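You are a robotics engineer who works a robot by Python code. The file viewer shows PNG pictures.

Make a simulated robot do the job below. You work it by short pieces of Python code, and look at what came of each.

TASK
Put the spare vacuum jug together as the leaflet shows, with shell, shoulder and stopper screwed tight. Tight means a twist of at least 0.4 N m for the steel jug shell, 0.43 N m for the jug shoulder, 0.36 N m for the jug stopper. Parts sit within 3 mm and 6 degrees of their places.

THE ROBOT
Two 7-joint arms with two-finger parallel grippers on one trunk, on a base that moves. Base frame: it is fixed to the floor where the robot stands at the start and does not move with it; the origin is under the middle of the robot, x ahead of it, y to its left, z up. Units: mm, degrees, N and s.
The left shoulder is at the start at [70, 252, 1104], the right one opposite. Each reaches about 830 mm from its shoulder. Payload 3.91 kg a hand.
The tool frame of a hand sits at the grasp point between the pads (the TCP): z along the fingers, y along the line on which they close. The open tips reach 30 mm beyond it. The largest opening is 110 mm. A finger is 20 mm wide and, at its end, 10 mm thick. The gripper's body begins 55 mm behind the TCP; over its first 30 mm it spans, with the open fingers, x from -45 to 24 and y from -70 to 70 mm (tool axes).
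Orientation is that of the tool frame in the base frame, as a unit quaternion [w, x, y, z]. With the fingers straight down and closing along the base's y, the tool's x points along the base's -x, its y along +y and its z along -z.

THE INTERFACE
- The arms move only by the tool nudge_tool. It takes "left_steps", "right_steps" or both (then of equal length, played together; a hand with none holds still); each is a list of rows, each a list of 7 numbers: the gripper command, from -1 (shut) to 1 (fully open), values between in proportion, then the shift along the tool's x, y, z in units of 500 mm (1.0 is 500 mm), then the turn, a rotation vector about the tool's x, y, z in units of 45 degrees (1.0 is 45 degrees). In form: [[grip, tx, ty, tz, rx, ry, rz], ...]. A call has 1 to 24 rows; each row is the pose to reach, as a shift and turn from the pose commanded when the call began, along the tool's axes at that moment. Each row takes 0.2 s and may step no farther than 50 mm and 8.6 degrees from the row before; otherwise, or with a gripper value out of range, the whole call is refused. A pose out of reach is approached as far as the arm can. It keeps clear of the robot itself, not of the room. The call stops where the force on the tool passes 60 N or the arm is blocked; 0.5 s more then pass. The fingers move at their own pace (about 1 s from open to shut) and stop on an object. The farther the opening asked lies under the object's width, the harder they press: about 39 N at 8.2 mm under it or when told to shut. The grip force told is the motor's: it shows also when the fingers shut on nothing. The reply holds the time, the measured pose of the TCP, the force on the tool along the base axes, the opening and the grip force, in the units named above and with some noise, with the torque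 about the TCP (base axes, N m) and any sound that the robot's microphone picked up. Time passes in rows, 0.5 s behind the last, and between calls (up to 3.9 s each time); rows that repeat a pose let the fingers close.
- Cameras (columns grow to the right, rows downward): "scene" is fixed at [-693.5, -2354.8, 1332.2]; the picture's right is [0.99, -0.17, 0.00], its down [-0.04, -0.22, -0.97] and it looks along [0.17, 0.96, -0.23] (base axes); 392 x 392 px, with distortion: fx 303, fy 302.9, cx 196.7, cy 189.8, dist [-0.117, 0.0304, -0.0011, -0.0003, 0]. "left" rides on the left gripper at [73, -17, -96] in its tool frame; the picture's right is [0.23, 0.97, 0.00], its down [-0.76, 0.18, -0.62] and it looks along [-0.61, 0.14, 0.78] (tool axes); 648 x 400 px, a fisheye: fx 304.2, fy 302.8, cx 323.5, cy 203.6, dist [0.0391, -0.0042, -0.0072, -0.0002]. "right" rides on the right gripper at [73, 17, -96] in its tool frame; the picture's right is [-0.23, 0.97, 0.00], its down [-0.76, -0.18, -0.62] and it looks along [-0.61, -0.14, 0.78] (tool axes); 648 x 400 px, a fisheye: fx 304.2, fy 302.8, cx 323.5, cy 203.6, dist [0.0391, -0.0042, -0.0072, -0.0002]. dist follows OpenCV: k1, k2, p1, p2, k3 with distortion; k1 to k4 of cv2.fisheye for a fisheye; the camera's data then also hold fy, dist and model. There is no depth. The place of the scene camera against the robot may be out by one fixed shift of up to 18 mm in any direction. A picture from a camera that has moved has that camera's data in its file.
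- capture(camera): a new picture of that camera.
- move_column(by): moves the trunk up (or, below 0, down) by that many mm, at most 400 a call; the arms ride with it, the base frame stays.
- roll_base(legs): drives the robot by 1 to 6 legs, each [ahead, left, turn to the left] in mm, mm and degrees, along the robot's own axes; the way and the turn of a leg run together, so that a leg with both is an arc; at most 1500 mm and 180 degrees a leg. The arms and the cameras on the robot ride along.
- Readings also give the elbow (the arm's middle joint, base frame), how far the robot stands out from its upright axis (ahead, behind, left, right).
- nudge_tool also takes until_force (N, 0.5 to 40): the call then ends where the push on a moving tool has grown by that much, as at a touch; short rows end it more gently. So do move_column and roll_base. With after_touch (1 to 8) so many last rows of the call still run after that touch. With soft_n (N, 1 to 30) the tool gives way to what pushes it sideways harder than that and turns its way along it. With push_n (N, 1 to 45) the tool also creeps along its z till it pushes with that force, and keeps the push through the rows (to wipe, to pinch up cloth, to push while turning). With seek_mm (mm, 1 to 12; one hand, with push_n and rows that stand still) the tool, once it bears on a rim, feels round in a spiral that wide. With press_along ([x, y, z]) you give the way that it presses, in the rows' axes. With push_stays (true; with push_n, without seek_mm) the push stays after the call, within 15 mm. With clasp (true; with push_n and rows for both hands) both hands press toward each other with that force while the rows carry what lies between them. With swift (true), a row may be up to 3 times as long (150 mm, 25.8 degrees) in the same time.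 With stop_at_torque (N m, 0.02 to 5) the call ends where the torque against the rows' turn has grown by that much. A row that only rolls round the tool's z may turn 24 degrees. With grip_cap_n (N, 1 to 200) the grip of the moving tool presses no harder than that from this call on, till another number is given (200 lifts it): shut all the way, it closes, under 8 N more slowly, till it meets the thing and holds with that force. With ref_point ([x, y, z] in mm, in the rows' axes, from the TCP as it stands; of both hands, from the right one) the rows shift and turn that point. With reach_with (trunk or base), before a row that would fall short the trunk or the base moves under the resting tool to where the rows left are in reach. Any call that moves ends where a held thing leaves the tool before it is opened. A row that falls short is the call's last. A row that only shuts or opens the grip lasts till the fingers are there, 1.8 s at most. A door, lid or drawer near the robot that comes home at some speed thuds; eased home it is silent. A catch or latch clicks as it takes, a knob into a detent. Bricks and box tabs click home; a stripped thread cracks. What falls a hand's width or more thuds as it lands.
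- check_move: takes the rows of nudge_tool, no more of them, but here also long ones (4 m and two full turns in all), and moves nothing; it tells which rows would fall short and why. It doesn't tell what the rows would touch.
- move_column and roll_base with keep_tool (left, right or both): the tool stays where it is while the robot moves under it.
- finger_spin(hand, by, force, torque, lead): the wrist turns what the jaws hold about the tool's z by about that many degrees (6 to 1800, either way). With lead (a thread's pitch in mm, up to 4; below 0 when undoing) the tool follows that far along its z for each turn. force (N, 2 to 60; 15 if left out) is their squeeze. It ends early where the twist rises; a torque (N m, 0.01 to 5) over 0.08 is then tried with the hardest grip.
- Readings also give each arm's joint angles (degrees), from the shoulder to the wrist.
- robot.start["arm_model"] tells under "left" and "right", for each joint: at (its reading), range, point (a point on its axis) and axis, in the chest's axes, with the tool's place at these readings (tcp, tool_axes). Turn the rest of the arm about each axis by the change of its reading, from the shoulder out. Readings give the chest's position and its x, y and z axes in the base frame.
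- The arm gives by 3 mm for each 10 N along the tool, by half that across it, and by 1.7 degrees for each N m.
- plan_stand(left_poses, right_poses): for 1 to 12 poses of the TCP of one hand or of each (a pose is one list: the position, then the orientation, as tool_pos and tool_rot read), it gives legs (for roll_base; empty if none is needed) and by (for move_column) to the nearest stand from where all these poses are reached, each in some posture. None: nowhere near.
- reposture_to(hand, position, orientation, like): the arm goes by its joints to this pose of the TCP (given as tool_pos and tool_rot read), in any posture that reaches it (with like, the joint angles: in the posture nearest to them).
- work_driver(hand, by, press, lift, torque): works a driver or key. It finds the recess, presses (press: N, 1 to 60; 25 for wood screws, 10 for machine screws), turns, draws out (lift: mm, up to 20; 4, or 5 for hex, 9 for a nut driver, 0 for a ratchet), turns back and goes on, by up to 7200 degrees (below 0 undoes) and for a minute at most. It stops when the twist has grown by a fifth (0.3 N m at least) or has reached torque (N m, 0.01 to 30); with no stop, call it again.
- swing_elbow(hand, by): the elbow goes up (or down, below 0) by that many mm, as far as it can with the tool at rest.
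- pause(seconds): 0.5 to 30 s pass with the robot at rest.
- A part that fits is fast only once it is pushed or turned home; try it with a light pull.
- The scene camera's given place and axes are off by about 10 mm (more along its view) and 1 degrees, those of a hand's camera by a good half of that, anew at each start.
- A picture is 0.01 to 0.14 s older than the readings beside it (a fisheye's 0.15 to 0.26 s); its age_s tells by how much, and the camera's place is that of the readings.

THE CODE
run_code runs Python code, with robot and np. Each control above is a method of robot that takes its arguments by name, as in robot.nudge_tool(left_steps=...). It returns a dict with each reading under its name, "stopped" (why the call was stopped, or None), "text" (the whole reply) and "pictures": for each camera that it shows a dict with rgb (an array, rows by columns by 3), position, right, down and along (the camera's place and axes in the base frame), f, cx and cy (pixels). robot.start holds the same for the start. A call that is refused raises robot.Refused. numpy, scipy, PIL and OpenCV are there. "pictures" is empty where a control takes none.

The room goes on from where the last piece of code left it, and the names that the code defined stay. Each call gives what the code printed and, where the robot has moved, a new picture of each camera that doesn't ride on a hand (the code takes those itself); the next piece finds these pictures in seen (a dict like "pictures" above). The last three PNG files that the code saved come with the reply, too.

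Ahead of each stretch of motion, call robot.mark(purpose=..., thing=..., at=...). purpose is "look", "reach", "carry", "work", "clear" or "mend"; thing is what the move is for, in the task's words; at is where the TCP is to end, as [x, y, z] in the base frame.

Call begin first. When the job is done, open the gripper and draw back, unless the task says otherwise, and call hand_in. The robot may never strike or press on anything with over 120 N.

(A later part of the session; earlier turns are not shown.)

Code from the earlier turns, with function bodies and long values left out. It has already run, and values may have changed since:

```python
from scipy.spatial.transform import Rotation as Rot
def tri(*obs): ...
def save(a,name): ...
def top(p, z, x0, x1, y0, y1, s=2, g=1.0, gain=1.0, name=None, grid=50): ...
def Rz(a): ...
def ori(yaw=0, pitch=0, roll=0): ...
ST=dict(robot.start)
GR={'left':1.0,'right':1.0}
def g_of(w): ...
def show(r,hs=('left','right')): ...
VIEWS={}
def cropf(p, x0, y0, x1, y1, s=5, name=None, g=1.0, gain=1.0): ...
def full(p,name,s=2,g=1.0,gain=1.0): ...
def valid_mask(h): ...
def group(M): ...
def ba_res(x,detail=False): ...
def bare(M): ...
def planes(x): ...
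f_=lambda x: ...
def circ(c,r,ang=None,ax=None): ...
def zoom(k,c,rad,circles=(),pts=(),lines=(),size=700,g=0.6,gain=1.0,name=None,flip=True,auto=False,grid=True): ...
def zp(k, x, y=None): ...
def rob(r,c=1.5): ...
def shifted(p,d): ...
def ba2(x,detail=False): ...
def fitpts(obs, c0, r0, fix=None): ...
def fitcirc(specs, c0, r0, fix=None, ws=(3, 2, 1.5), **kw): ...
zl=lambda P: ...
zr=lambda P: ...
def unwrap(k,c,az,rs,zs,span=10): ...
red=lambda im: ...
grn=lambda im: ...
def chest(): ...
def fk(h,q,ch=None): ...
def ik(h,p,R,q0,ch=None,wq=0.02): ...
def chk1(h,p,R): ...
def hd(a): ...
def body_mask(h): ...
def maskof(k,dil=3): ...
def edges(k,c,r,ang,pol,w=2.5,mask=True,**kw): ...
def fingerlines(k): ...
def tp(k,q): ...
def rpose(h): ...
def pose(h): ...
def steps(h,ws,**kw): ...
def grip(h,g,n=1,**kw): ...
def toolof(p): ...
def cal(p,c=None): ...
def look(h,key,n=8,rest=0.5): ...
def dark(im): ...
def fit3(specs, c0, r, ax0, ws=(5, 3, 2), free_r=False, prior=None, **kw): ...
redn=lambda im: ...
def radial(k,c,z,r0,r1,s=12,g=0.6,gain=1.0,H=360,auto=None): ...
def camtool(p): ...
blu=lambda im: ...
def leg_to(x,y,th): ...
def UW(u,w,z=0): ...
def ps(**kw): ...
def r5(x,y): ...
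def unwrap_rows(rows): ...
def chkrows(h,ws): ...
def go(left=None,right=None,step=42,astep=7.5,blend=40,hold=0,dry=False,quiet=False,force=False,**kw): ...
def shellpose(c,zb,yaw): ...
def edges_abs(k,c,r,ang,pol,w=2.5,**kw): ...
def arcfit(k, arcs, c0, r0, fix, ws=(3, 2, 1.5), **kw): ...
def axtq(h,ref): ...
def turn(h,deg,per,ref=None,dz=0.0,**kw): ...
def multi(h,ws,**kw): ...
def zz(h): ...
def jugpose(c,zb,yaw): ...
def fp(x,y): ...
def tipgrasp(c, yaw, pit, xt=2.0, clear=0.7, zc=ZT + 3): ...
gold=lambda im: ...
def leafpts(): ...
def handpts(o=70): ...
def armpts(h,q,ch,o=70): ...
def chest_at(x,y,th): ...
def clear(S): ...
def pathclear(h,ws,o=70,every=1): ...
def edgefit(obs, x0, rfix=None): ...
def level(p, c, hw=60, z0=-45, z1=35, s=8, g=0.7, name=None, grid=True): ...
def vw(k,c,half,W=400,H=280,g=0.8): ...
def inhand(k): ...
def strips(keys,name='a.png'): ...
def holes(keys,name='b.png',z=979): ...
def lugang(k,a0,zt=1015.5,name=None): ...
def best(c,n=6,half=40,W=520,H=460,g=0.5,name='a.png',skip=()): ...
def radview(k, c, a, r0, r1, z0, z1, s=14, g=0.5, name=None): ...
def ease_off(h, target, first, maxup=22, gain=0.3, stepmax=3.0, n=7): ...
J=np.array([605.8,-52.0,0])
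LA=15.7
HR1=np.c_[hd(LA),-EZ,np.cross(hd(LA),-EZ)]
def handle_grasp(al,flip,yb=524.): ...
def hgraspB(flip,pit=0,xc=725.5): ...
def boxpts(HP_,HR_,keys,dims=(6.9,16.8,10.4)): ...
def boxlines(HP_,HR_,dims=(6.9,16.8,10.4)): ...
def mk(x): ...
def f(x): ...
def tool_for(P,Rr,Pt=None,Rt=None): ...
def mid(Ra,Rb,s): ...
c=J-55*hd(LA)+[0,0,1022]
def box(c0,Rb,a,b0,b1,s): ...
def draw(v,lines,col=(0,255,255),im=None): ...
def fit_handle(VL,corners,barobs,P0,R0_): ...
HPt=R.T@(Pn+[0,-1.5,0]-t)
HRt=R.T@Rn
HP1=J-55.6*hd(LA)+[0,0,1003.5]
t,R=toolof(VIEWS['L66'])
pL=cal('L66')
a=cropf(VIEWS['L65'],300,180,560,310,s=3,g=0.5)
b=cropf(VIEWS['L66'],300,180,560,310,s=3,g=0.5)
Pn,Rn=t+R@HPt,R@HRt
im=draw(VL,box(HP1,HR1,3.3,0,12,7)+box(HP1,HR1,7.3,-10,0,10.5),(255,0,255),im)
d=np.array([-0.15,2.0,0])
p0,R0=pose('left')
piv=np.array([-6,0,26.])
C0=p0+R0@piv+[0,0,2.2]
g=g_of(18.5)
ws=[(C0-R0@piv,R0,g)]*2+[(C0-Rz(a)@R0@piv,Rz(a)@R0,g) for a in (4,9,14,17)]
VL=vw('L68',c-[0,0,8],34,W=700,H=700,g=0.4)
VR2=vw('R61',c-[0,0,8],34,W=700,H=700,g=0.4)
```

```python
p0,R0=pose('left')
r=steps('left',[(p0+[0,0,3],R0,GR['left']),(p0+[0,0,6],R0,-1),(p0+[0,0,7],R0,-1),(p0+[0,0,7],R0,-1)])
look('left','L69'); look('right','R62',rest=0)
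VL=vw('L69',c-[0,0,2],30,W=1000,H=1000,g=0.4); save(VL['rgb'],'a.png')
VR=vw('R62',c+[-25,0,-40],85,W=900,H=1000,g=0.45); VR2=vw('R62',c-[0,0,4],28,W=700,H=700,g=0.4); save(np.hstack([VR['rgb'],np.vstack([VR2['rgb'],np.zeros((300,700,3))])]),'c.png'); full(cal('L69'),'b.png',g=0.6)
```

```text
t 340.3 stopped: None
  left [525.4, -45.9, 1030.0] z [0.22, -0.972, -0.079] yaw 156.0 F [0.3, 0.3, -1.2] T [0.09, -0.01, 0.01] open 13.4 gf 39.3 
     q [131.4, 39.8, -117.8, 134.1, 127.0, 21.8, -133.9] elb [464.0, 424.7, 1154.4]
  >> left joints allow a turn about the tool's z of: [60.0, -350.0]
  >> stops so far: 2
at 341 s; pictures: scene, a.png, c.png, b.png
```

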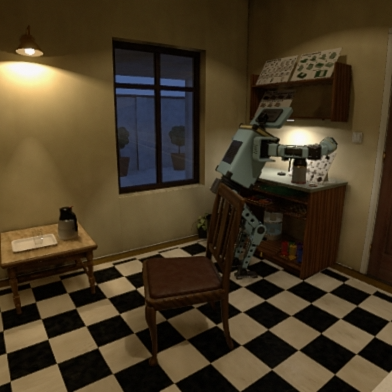

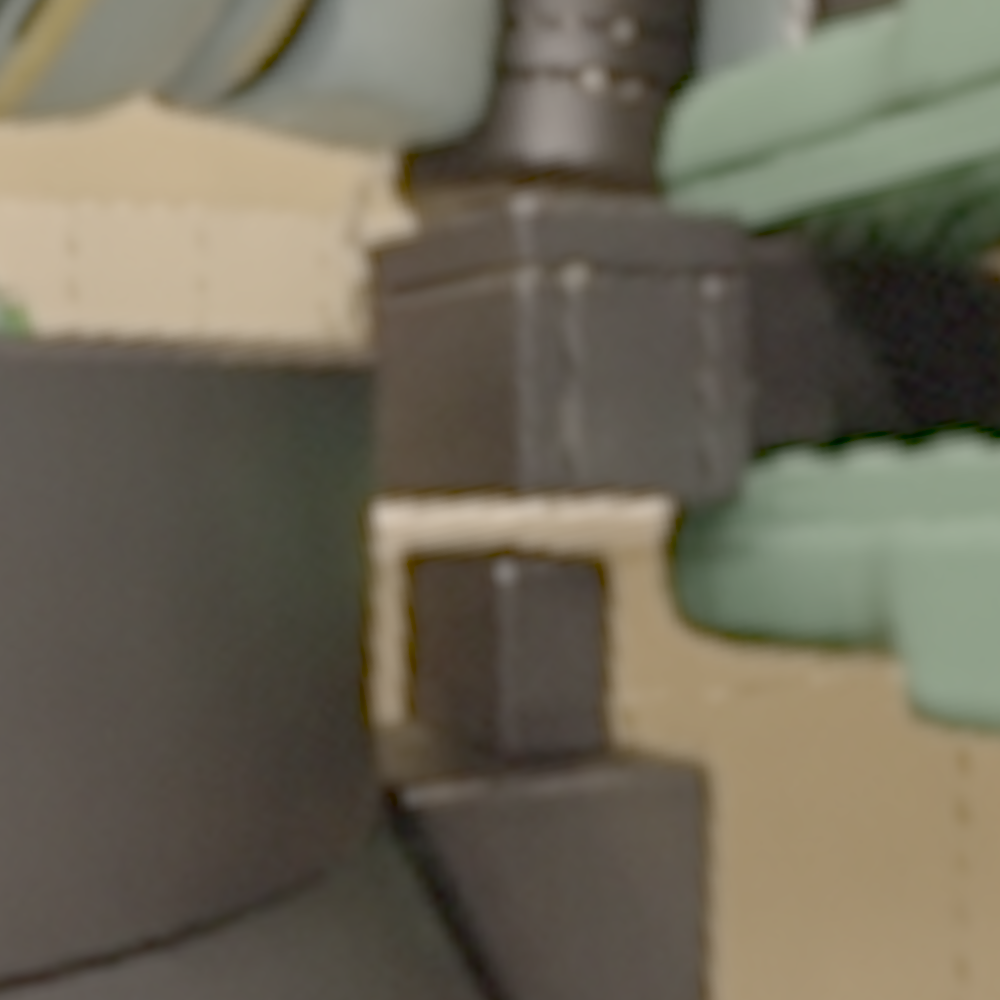

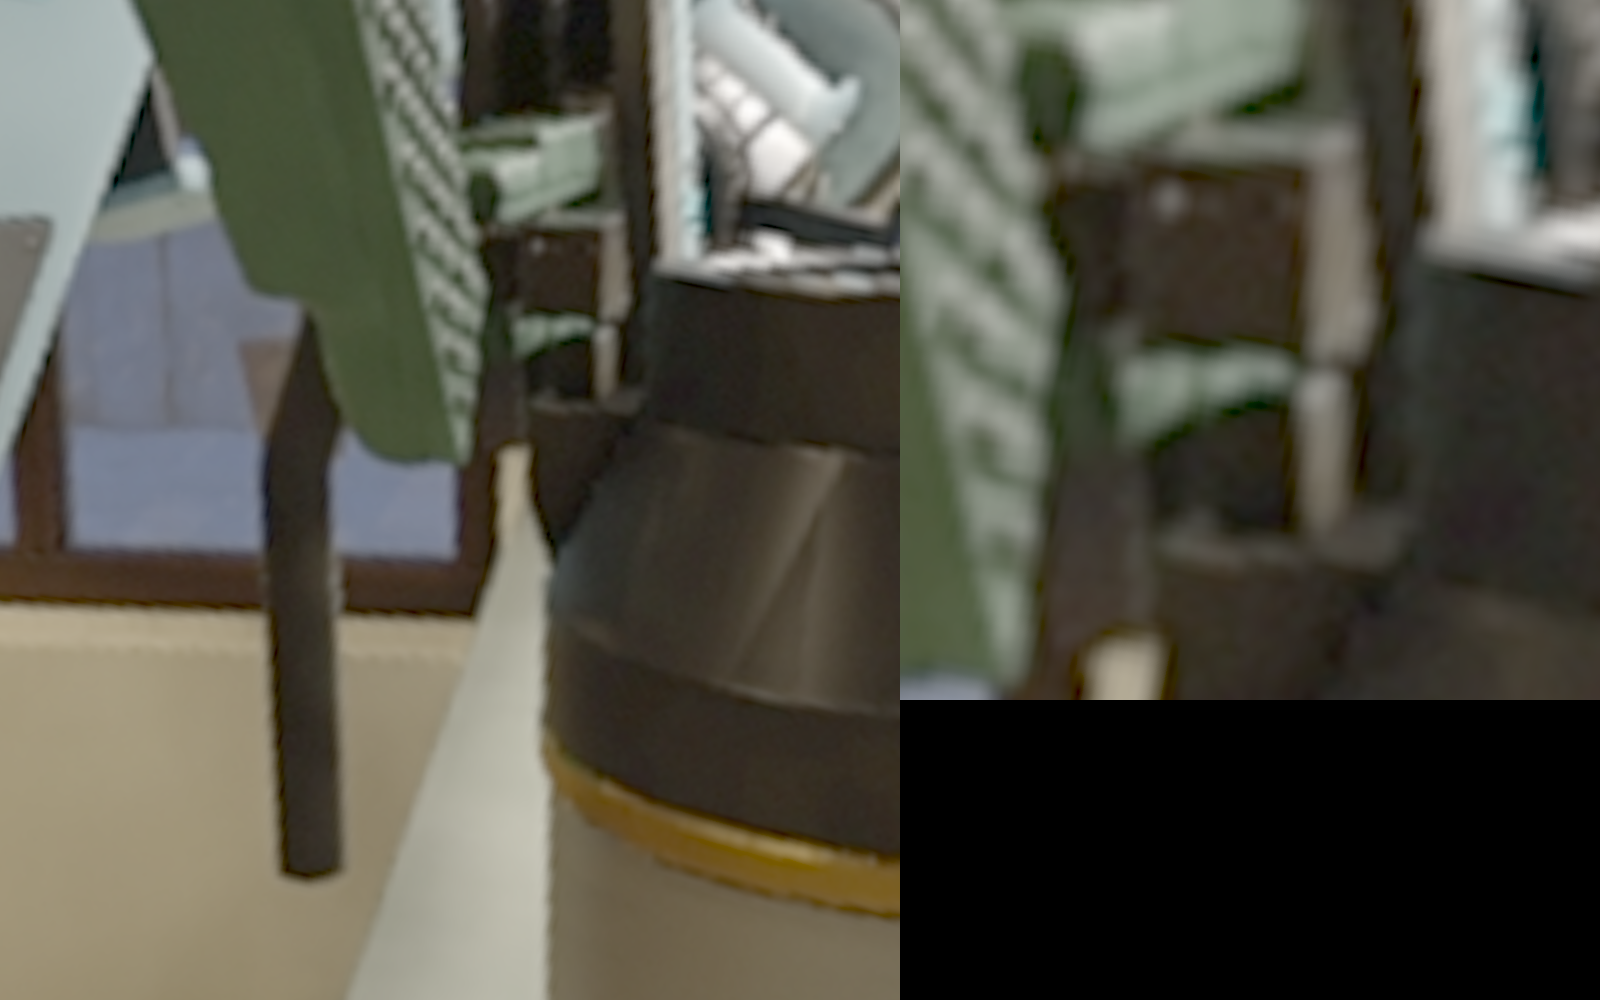

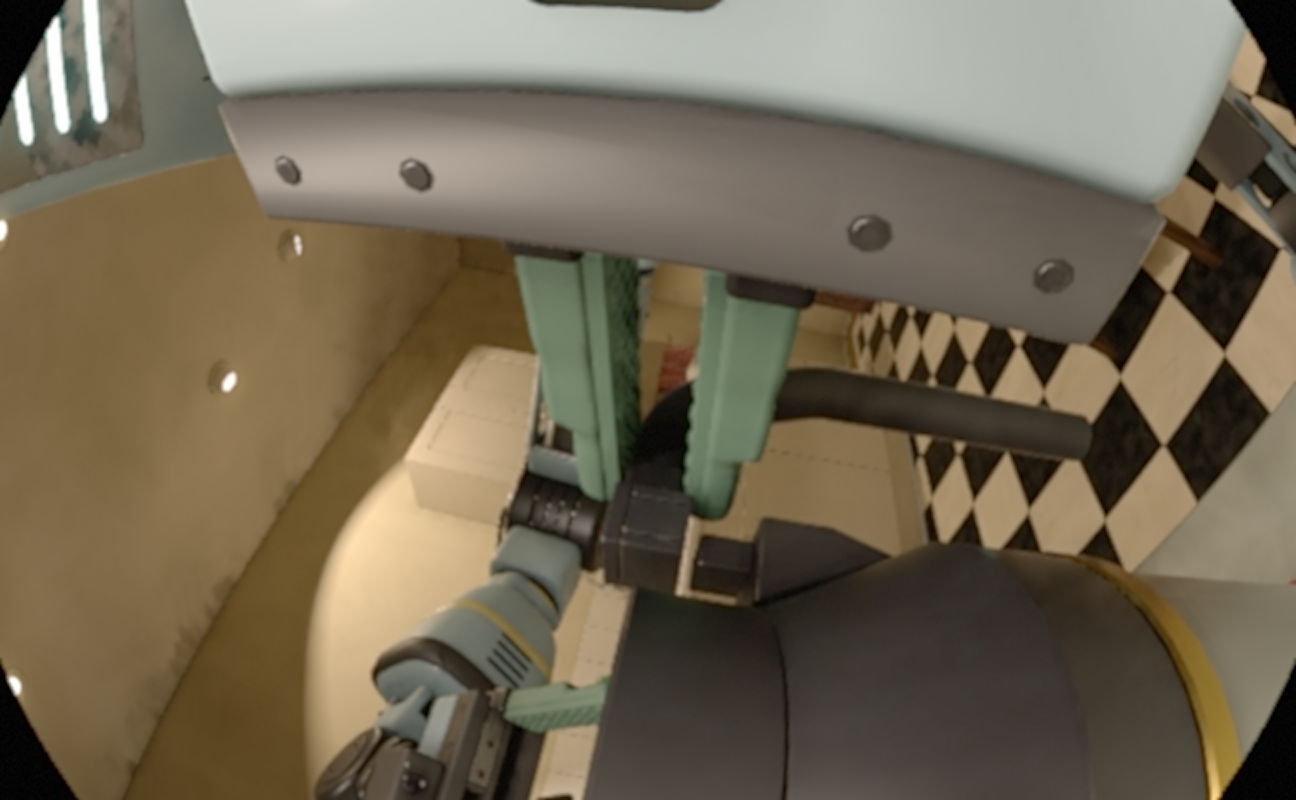

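```python
corners={(1,1,-1):(375,250),(1,0,-1):(376,495),(1,1,1):(523,190),(1,0,1):(522,492),(-1,1,1):(745,218),(-1,0,1):(738,497)}
pL=cal('L69')
def shifted(v,d): w=dict(v); w['position']=v['position']+d; return w
VRs=shifted(VR,-(2.3*hd(LA)+[0,0,1.5]))
barobs=[(pL,fp(830,393)),(pL,fp(1075,436)),(VRs,(297,490)),(VRs,(311,865))]
Pn,Rn=fit_handle(VL,corners,barobs,HP1+[-3,0,16],HR1); print(Pn,Rot.from_matrix(HR1@Rn.T).as_rotvec(degrees=True))
im=draw(VL,boxlines(Pn,Rn)); im=draw(VL,box(HP1,HR1,3.3,0,12,7),(255,0,255),im); save(im,'a.png')
t,R=toolof(VIEWS['L69']); print(R.T@(Pn-t),R.T@Rn)
```

```text
res [ 0.  -1.   0.1  0.3 -0.   0.2  0.2  0.5 -0.5 -0.8  0.1  0.1 -0.1  0.1  0.5 -0.3]
[ 549.77  -67.04 1020.03] [-3.05  0.12  0.09]
[18.81 -8.99 26.74] [[ 1.   -0.04 -0.05]
 [-0.05 -1.   -0.03]
 [-0.05  0.03 -1.  ]]
at 341 s; pictures: a.png
```

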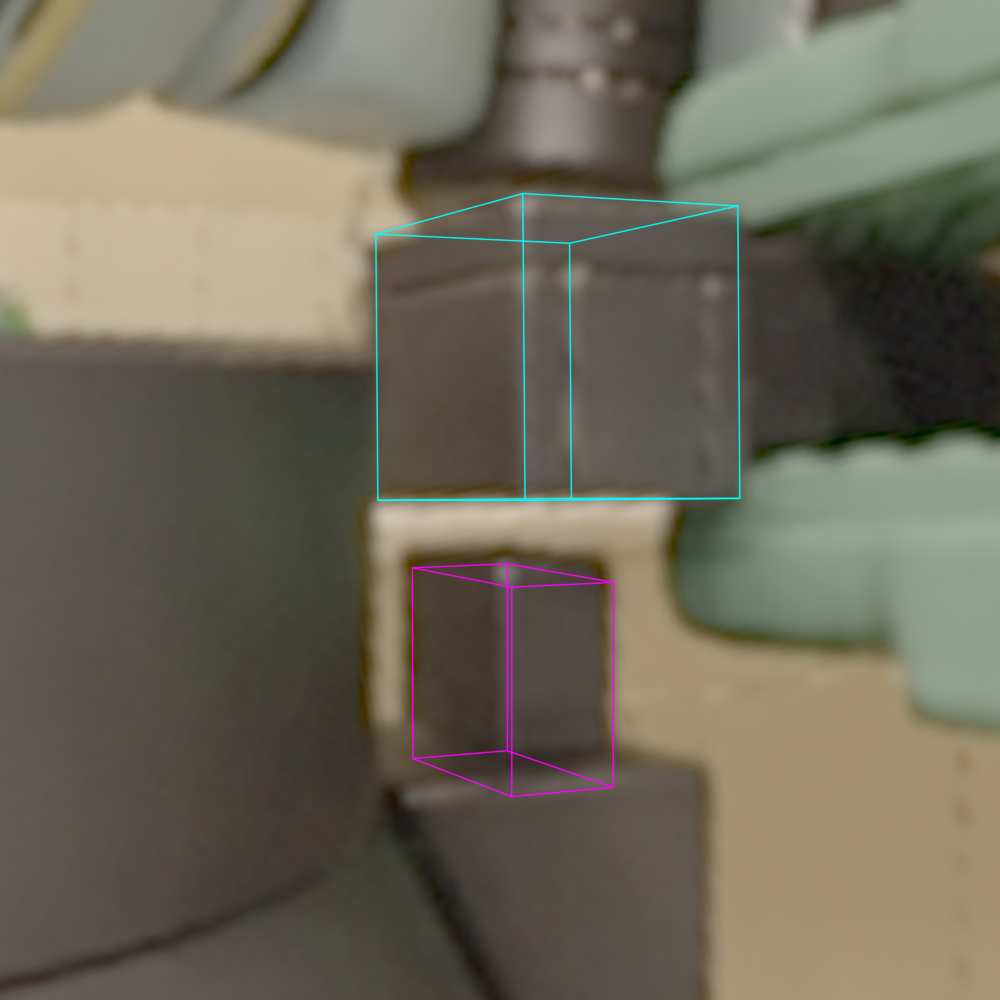

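```python
p0,R0=pose('left'); Pt=R.T@(Pn-t); P0=p0+R0@Pt; R1=Rz(2.0)@Rot.from_rotvec(-2.8*hd(LA),degrees=True).as_matrix()@R0; P1=P0+[2.9,0.3,0]
robot.mark(purpose='work',thing='handle',at=(P1-[0,0,16]-R1@Pt).tolist())
r=steps('left',[(P1+[0,0,-z]-R1@Pt,R1) for z in (0,1.5,3,5,7,9,11,13,15,17,19,21)],until_force=7)
look('left','L70'); look('right','R63',rest=0)
VL=vw('L70',c-[0,0,10],28,W=700,H=700,g=0.4); VR2=vw('R63',c-[0,0,10],28,W=700,H=700,g=0.4); save(np.hstack([VL['rgb'],VR2['rgb']]),'a.png'); show(ST,('left',))
```

```text
t 343.7 stopped: stopped in row 12 (left hand): the force on the tool changed by as much as was asked; the commanded pose now lies on the row's line, as far along as the tool got
  left [527.6, -47.0, 1013.1] z [0.251, -0.968, -0.029] yaw 129.0 F [1.6, -0.7, 0.7] T [0.0, 0.03, 0.03] open 13.4 gf 39.0 
     q [126.7, 39.2, -118.2, 133.4, 123.3, 26.4, -135.2] elb [470.4, 425.0, 1134.1]
  >> left joints allow a turn about the tool's z of: [60.0, -350.0]
  >> heard: snap
  >> stops so far: 2
  >> stopped in row 12 (left hand): the force on the tool changed by as much as was asked; the commanded pose now lies on the row's line, as far along as the tool got
t 344.2 stopped: None
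  left [527.7, -46.9, 1013.1] z [0.251, -0.968, -0.026] yaw 127.0 F [-0.9, -1.7, 0.9] T [-0.01, 0.0, -0.02] open 13.4 gf 39.2 
     q [126.6, 39.4, -118.1, 133.4, 123.1, 26.3, -135.0] elb [470.4, 425.0, 1134.1]
  >> stops so far: 2
at 344 s; pictures: scene, a.png
```

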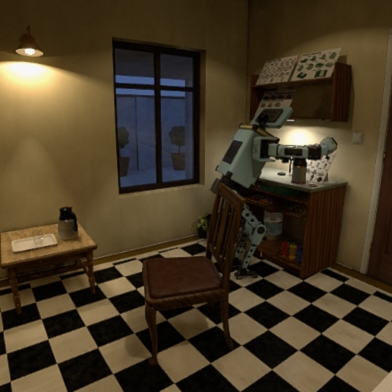

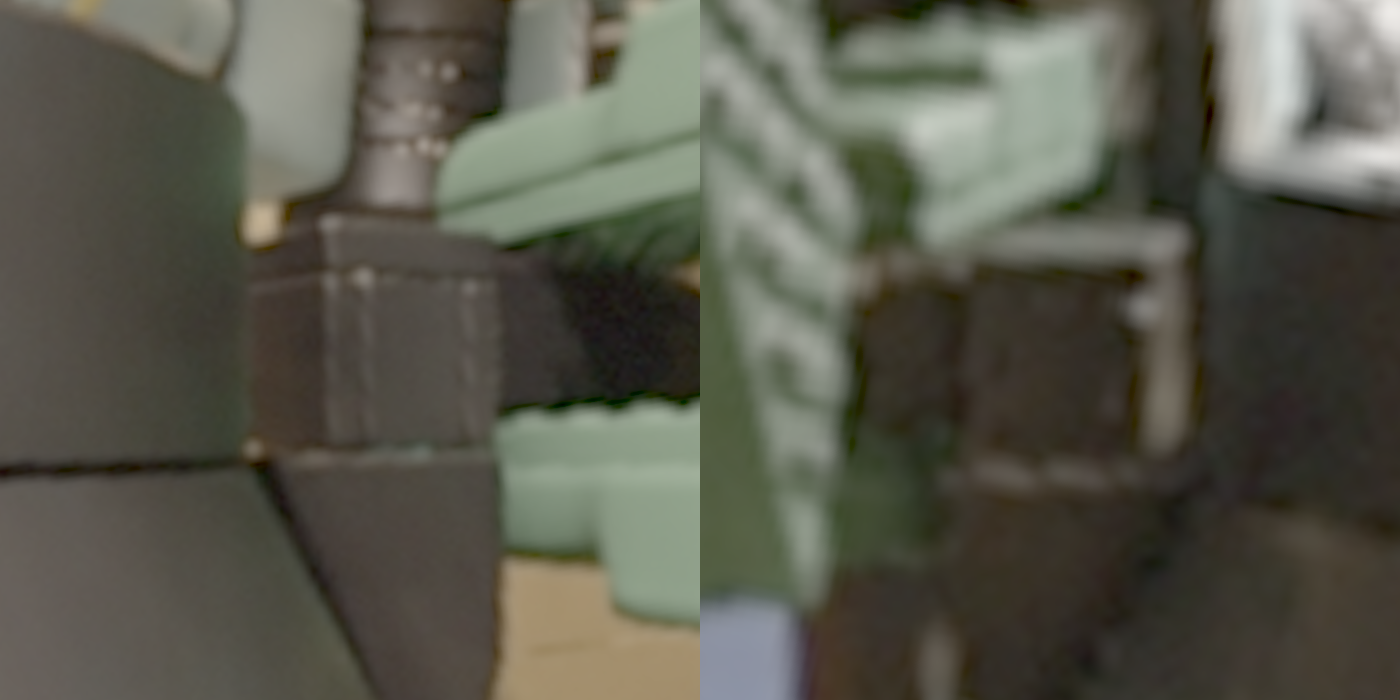

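```python
p0,R0=pose('left')
r=steps('left',[(p0-[0,0,3],R0),(p0-[0,0,5.5],R0),(p0-[0,0,5.5],R0),(p0-[0,0,5.5],R0)])
r=ease_off('left',-1.8,4,maxup=9,gain=0.2)
```

```text
t 345.2 stopped: None
  left [527.4, -46.8, 1012.7] z [0.25, -0.968, -0.017] yaw 117.8 F [-1.0, 0.5, 11.5] T [-0.18, -0.02, 0.0] open 13.4 gf 38.9 
     q [125.8, 39.5, -117.8, 133.2, 121.9, 26.5, -134.8] elb [472.3, 425.0, 1129.8]
  >> left joints allow a turn about the tool's z of: [60.0, -350.0]
  >> stops so far: 2
4 [527.8, -46.9, 1012.9] [-1.5, -1.2, 1.7] [-0.23, -0.08, -0.06] []
4.8 [527.8, -46.8, 1013.0] [0.1, -1.7, -0.4] [-0.28, -0.12, -0.04] []
5.6 [527.8, -46.7, 1013.0] [-0.4, -1.3, -2.4] [-0.2, -0.12, -0.1] []
at 347 s; pictures: scene
```

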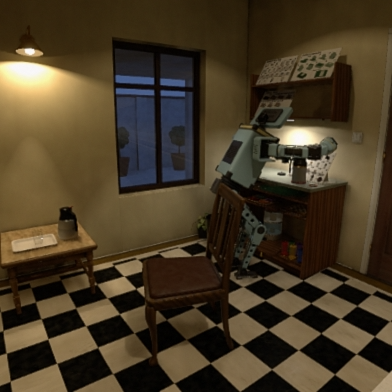

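```python
p0,R0=pose('left'); g=g_of(22); z=R0[:,2]; x=R0[:,0]; p0=p0-[0,0,0.6]
robot.mark(purpose='clear',thing='handle',at=(p0-40*z).tolist())
r=steps('left',[(p0,R0,-1),(p0,R0,g),(p0-8*z-1*x,R0,g),(p0-25*z-2*x,R0,g),(p0-45*z-3*x,R0,g)])
look('left','L71'); look('right','R64',rest=0)
a=vw('L71',c-[0,0,20],50,W=700,H=700,g=0.45)['rgb']; b=vw('R64',J+[-20,0,980],125,W=900,H=700,g=0.5)['rgb']; save(np.hstack([a,b]),'a.png')
STP=np.array([792,398,820.])
ims=[]
for k in ('L60','L59','L38','L64'):
    ims.append(level(cal(k),STP,hw=55,z0=-50,z1=50,s=6,g=0.9))
save(np.vstack([np.hstack(ims[:2]),np.hstack(ims[2:])]),'b.png')
```

```text
t 349.0 stopped: None
  left [513.9, -3.3, 1012.9] z [0.252, -0.967, -0.029] yaw 131.0 F [0.7, 0.1, -0.7] T [-0.04, 0.0, 0.02] open 21.7 gf 0.2 
     q [125.2, 50.0, -117.6, 138.1, 114.5, 20.6, -130.4] elb [429.5, 466.8, 1122.6]
  >> left joints allow a turn about the tool's z of: [60.0, -350.0]
  >> stops so far: 2
right = [-0.94 -0.35  0.  ]
right = [-0.94 -0.34  0.  ]
right = [ 0.74 -0.68  0.  ]
right = [-1.    0.05  0.  ]
at 349 s; pictures: scene, a.png, b.png
```

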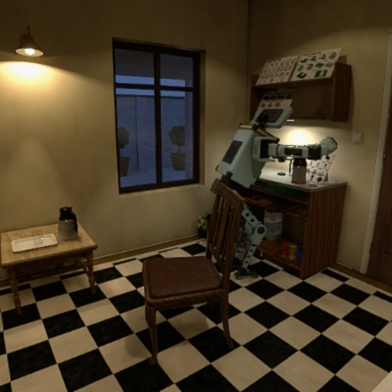

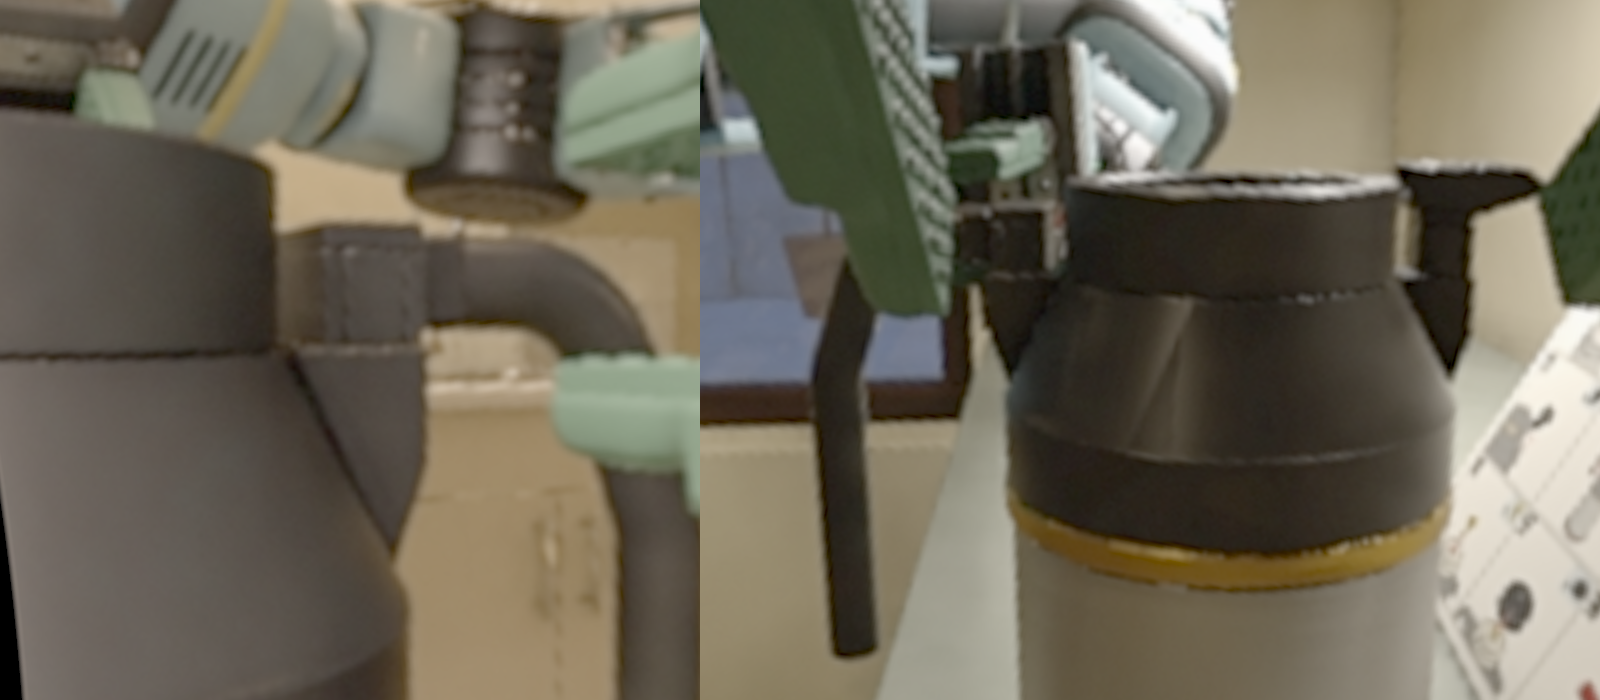

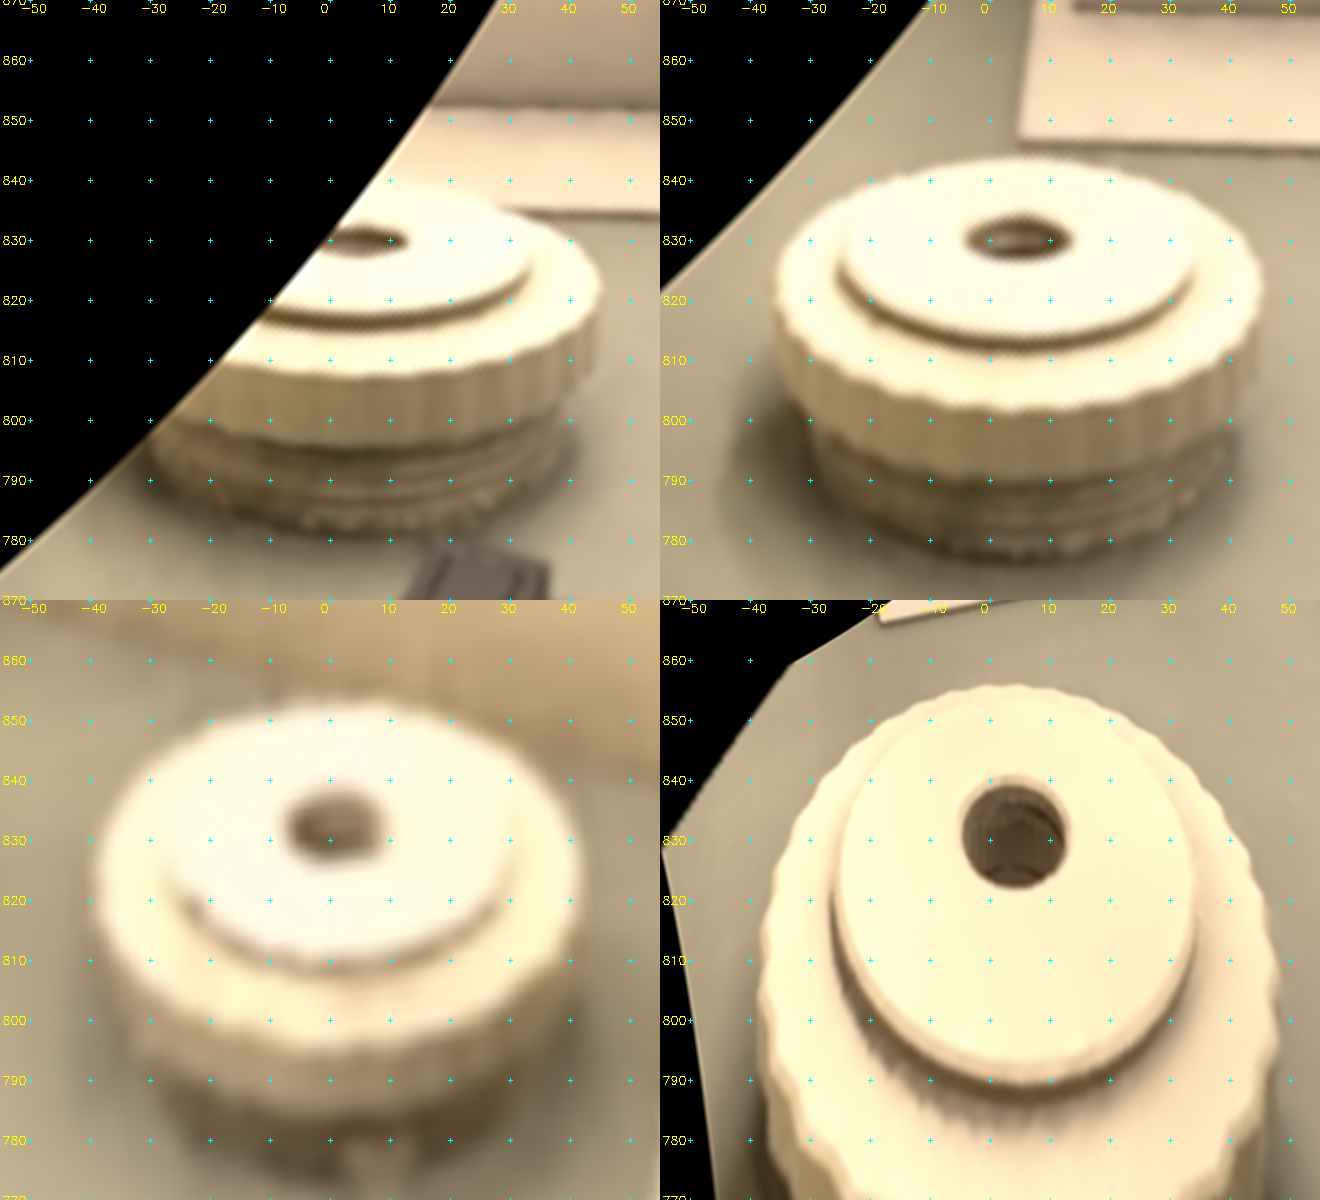

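```python
ims=[top(cal(k),802,620,710,-280,-190,s=7,g=0.7,grid=10) for k in ('L58','L62','R26','L35')]
save(np.vstack([np.hstack(ims[:2]),np.hstack(ims[2:])]),'a.png')
X,e=tri((cal('L63'),fp(297,619)),(cal('L64'),fp(200,553)),(cal('L38'),fp(676,379)),(cal('L48'),fp(850,317)),(cal('L59'),fp(70,347))); print('hole',X,e)
c_=X[:2]; C=lambda z:np.r_[c_,z]; zt=X[2]
ims=[zoom(k,C(815),52,circles=[(C(zt),8.5),(C(zt),28.5),(C(zt-4),40),(C(zt-14),40),(C(799),33.5)],size=700,g=1.0,grid=False) for k in ('L59','L63')]
save(np.hstack(ims),'b.png')
```

```text
hole [789.11 397.85 832.82] [0.13, 1.67, 2.74, 0.85, 1.9]
at 349 s; pictures: a.png, b.png
```

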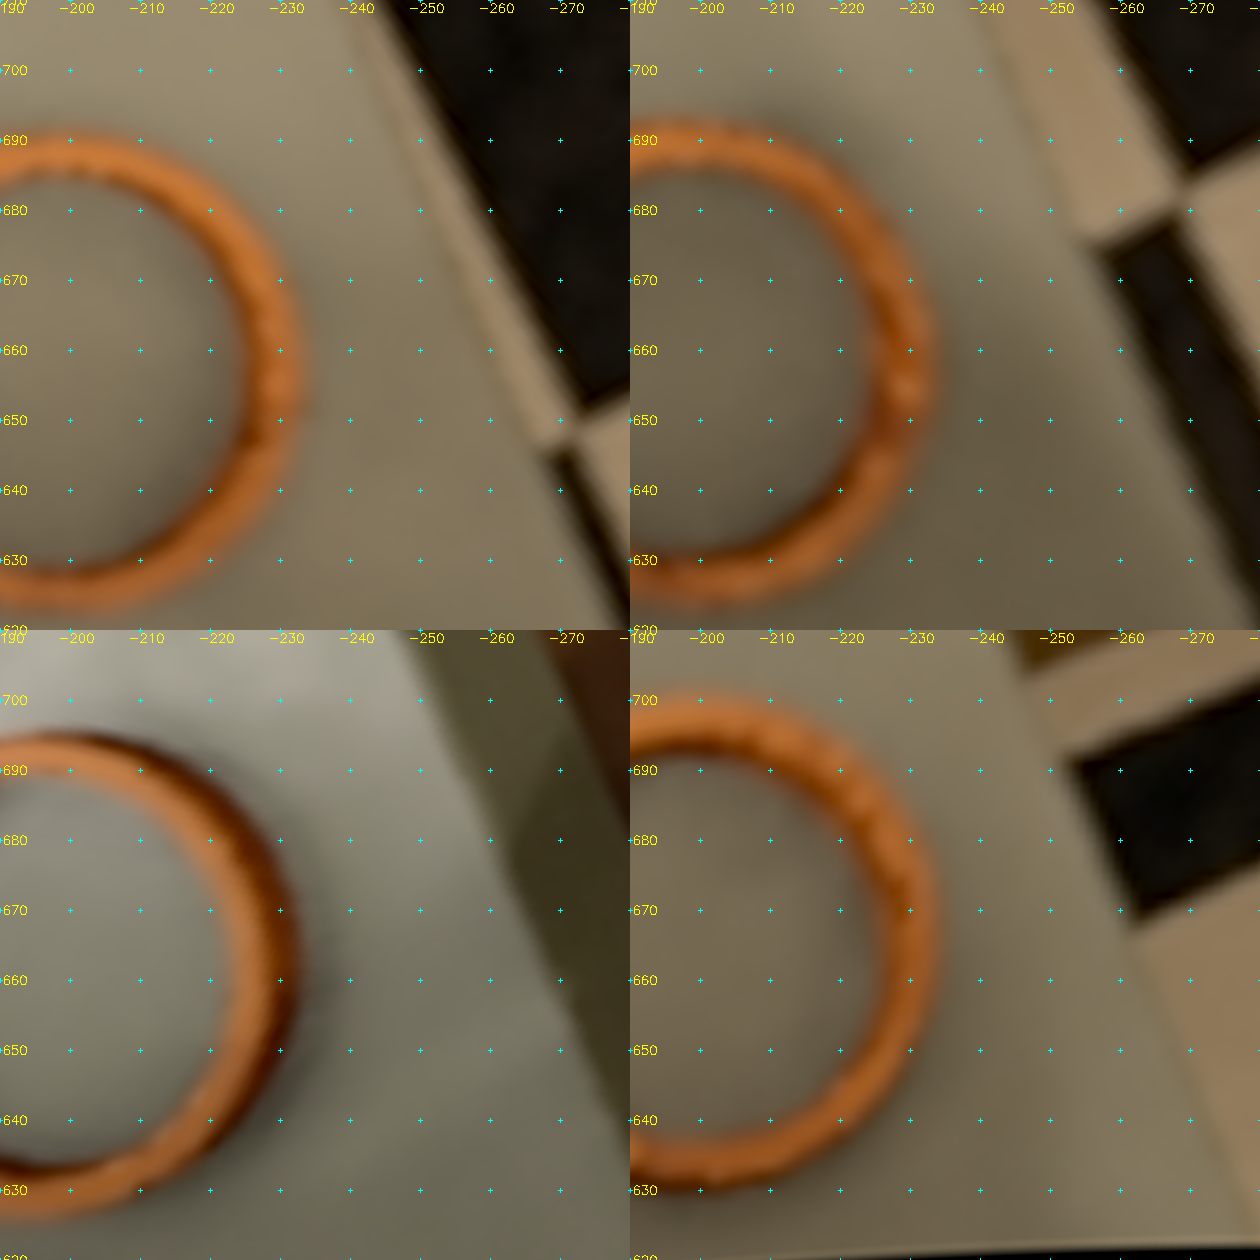

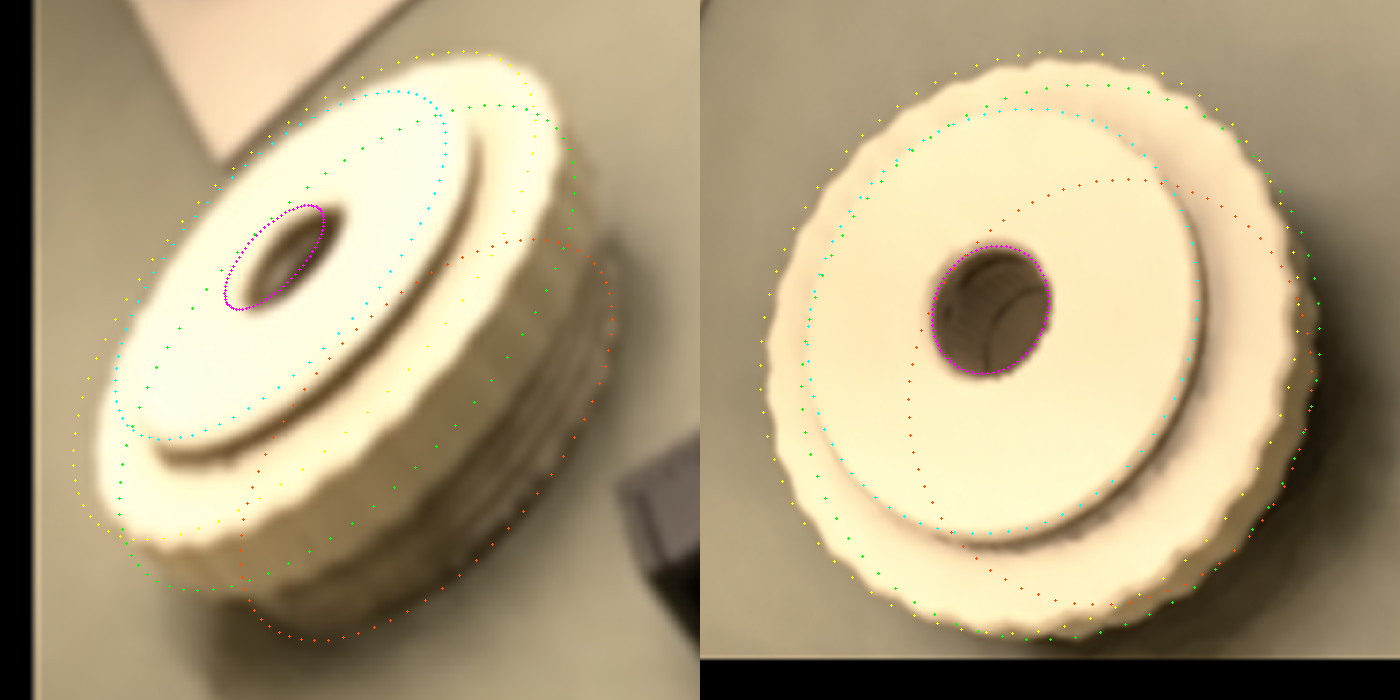

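```python
p0,R0=pose('left'); OR=np.array([660.,-199,802]); STP=np.array([789.,397,827.5]); RO=ori(100,0); RST=ori(22,0)
wl=[(np.array([545.,110,1015]),mid(R0,ori(-150,0),0.5),g_of(40)),(np.array([620.,280,985]),ori(-100,0),g_of(65)),(np.array([720.,400,925]),ori(-20,0),g_of(90)),(STP+[0,0,58],RST,g_of(96))]
wr=[(np.array([662.,-215,940]),ori(104,20),g_of(84)),(OR+[0,0,58],RO,g_of(82))]
pathclear('left',wl,every=4); pathclear('right',wr,every=3)
print(chkrows('left',wl+[(STP+[0,0,23],RST),(np.array([700.,380,930]),ori(30,0)),(np.array([610.,130,1090]),ori(60,0)),(J+[0,0,1090],ori(76,0))]))
robot.mark(purpose='reach',thing='orange ring',at=[660.,-199.,830.])
r=go(left=wl,right=wr)
look('left','L72'); look('right','R65',rest=0); full(cal('R65'),'a.png',g=0.7); top(cal('R65'),802,615,705,-244,-154,s=9,g=0.7,grid=10,name='b.png'); full(cal('L72'),'c.png')
```

```text
[ 517.    6. 1013.] [178. 392. 148.  22.] [ 130.   51. -121.  139.  119.   18. -132.] 0.0
[ 537.   80. 1014.] [174. 370. 178.  54.] [ 169.   48. -146.  138.  132.   -3. -119.] 0.1
[ 563.  152. 1008.] [161. 326. 167. 108.] [ 169.   54. -137.  131.  110.  -37.  -82.] 0.0
[594. 221. 995.] [114. 280. 158. 176.] [ 169.   51. -139.  121.  112.  -55.  -67.] 0.0
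[627. 285. 981.] [ 69. 237. 152. 237.] [ 166.   43. -145.  106.  119.  -66.  -56.] 0.0
[662. 331. 960.] [ 56. 195. 130. 258.] [ 161.   44. -146.   96.  119.  -66.  -36.] 0.0
[699. 375. 938.] [ 69. 141. 109. 297.] [ 154.   43. -146.   83.  121.  -66.  -17.] 0.0
[741. 398. 913.] [ 55. 106.  84. 338.] [ 145.   38. -146.   67.  127.  -66.    2.] 0.0
[785. 397. 888.] [ 63.  82.  59. 331.] [ 135.   29. -146.   48.  135.  -69.   21.] 0.0
[789. 397. 886.] [ 58.  79.  56. 330.] [ 134.   29. -145.   45.  136.  -69.   22.] 0.0
[ 650. -194. 1031.] [154. 369. 207.  69.] [118.  49. -81.  90. 135. -81. -70.] 0.0
[ 659. -209.  966.] [122. 368. 137.  89.] [121.  49. -89.  95. 116. -78. -60.] 0.0
[ 661. -205.  889.] [ 84. 363.  59.  62.] [122.  42. -99.  99.  96. -77. -44.] 0.0
[ 660. -199.  860.] [ 70. 360.  31.  48.] [ 121.   38. -103.   99.   90.  -78.  -38.] 0.0
every row is in reach
t 357.4 stopped: None
  left [789.9, 399.6, 885.4] z [-0.0, 0.002, -1.0] yaw 21.7 F [-0.1, 0.2, 0.0] T [-0.03, 0.04, 0.0] open 95.4 gf 0.0 
     q [126.8, 33.2, -121.8, 43.5, 114.9, -76.6, 26.1] elb [489.2, 394.7, 1135.5]
  right [659.4, -199.9, 860.0] z [-0.003, 0.003, -1.0] yaw 99.8 F [-0.8, -0.6, -0.4] T [-0.01, -0.02, 0.03] open 82.5 gf 0.1 
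     q [121.5, 37.8, -103.8, 99.0, 90.4, -77.5, -38.0] elb [491.9, -452.2, 1116.1]
  >> left joints allow a turn about the tool's z of: [200.0, -150.0]
  >> right joints allow a turn about the tool's z of: [210.0, -130.0]
  >> stops so far: 2
at 358 s; pictures: scene, a.png, b.png, c.png
```

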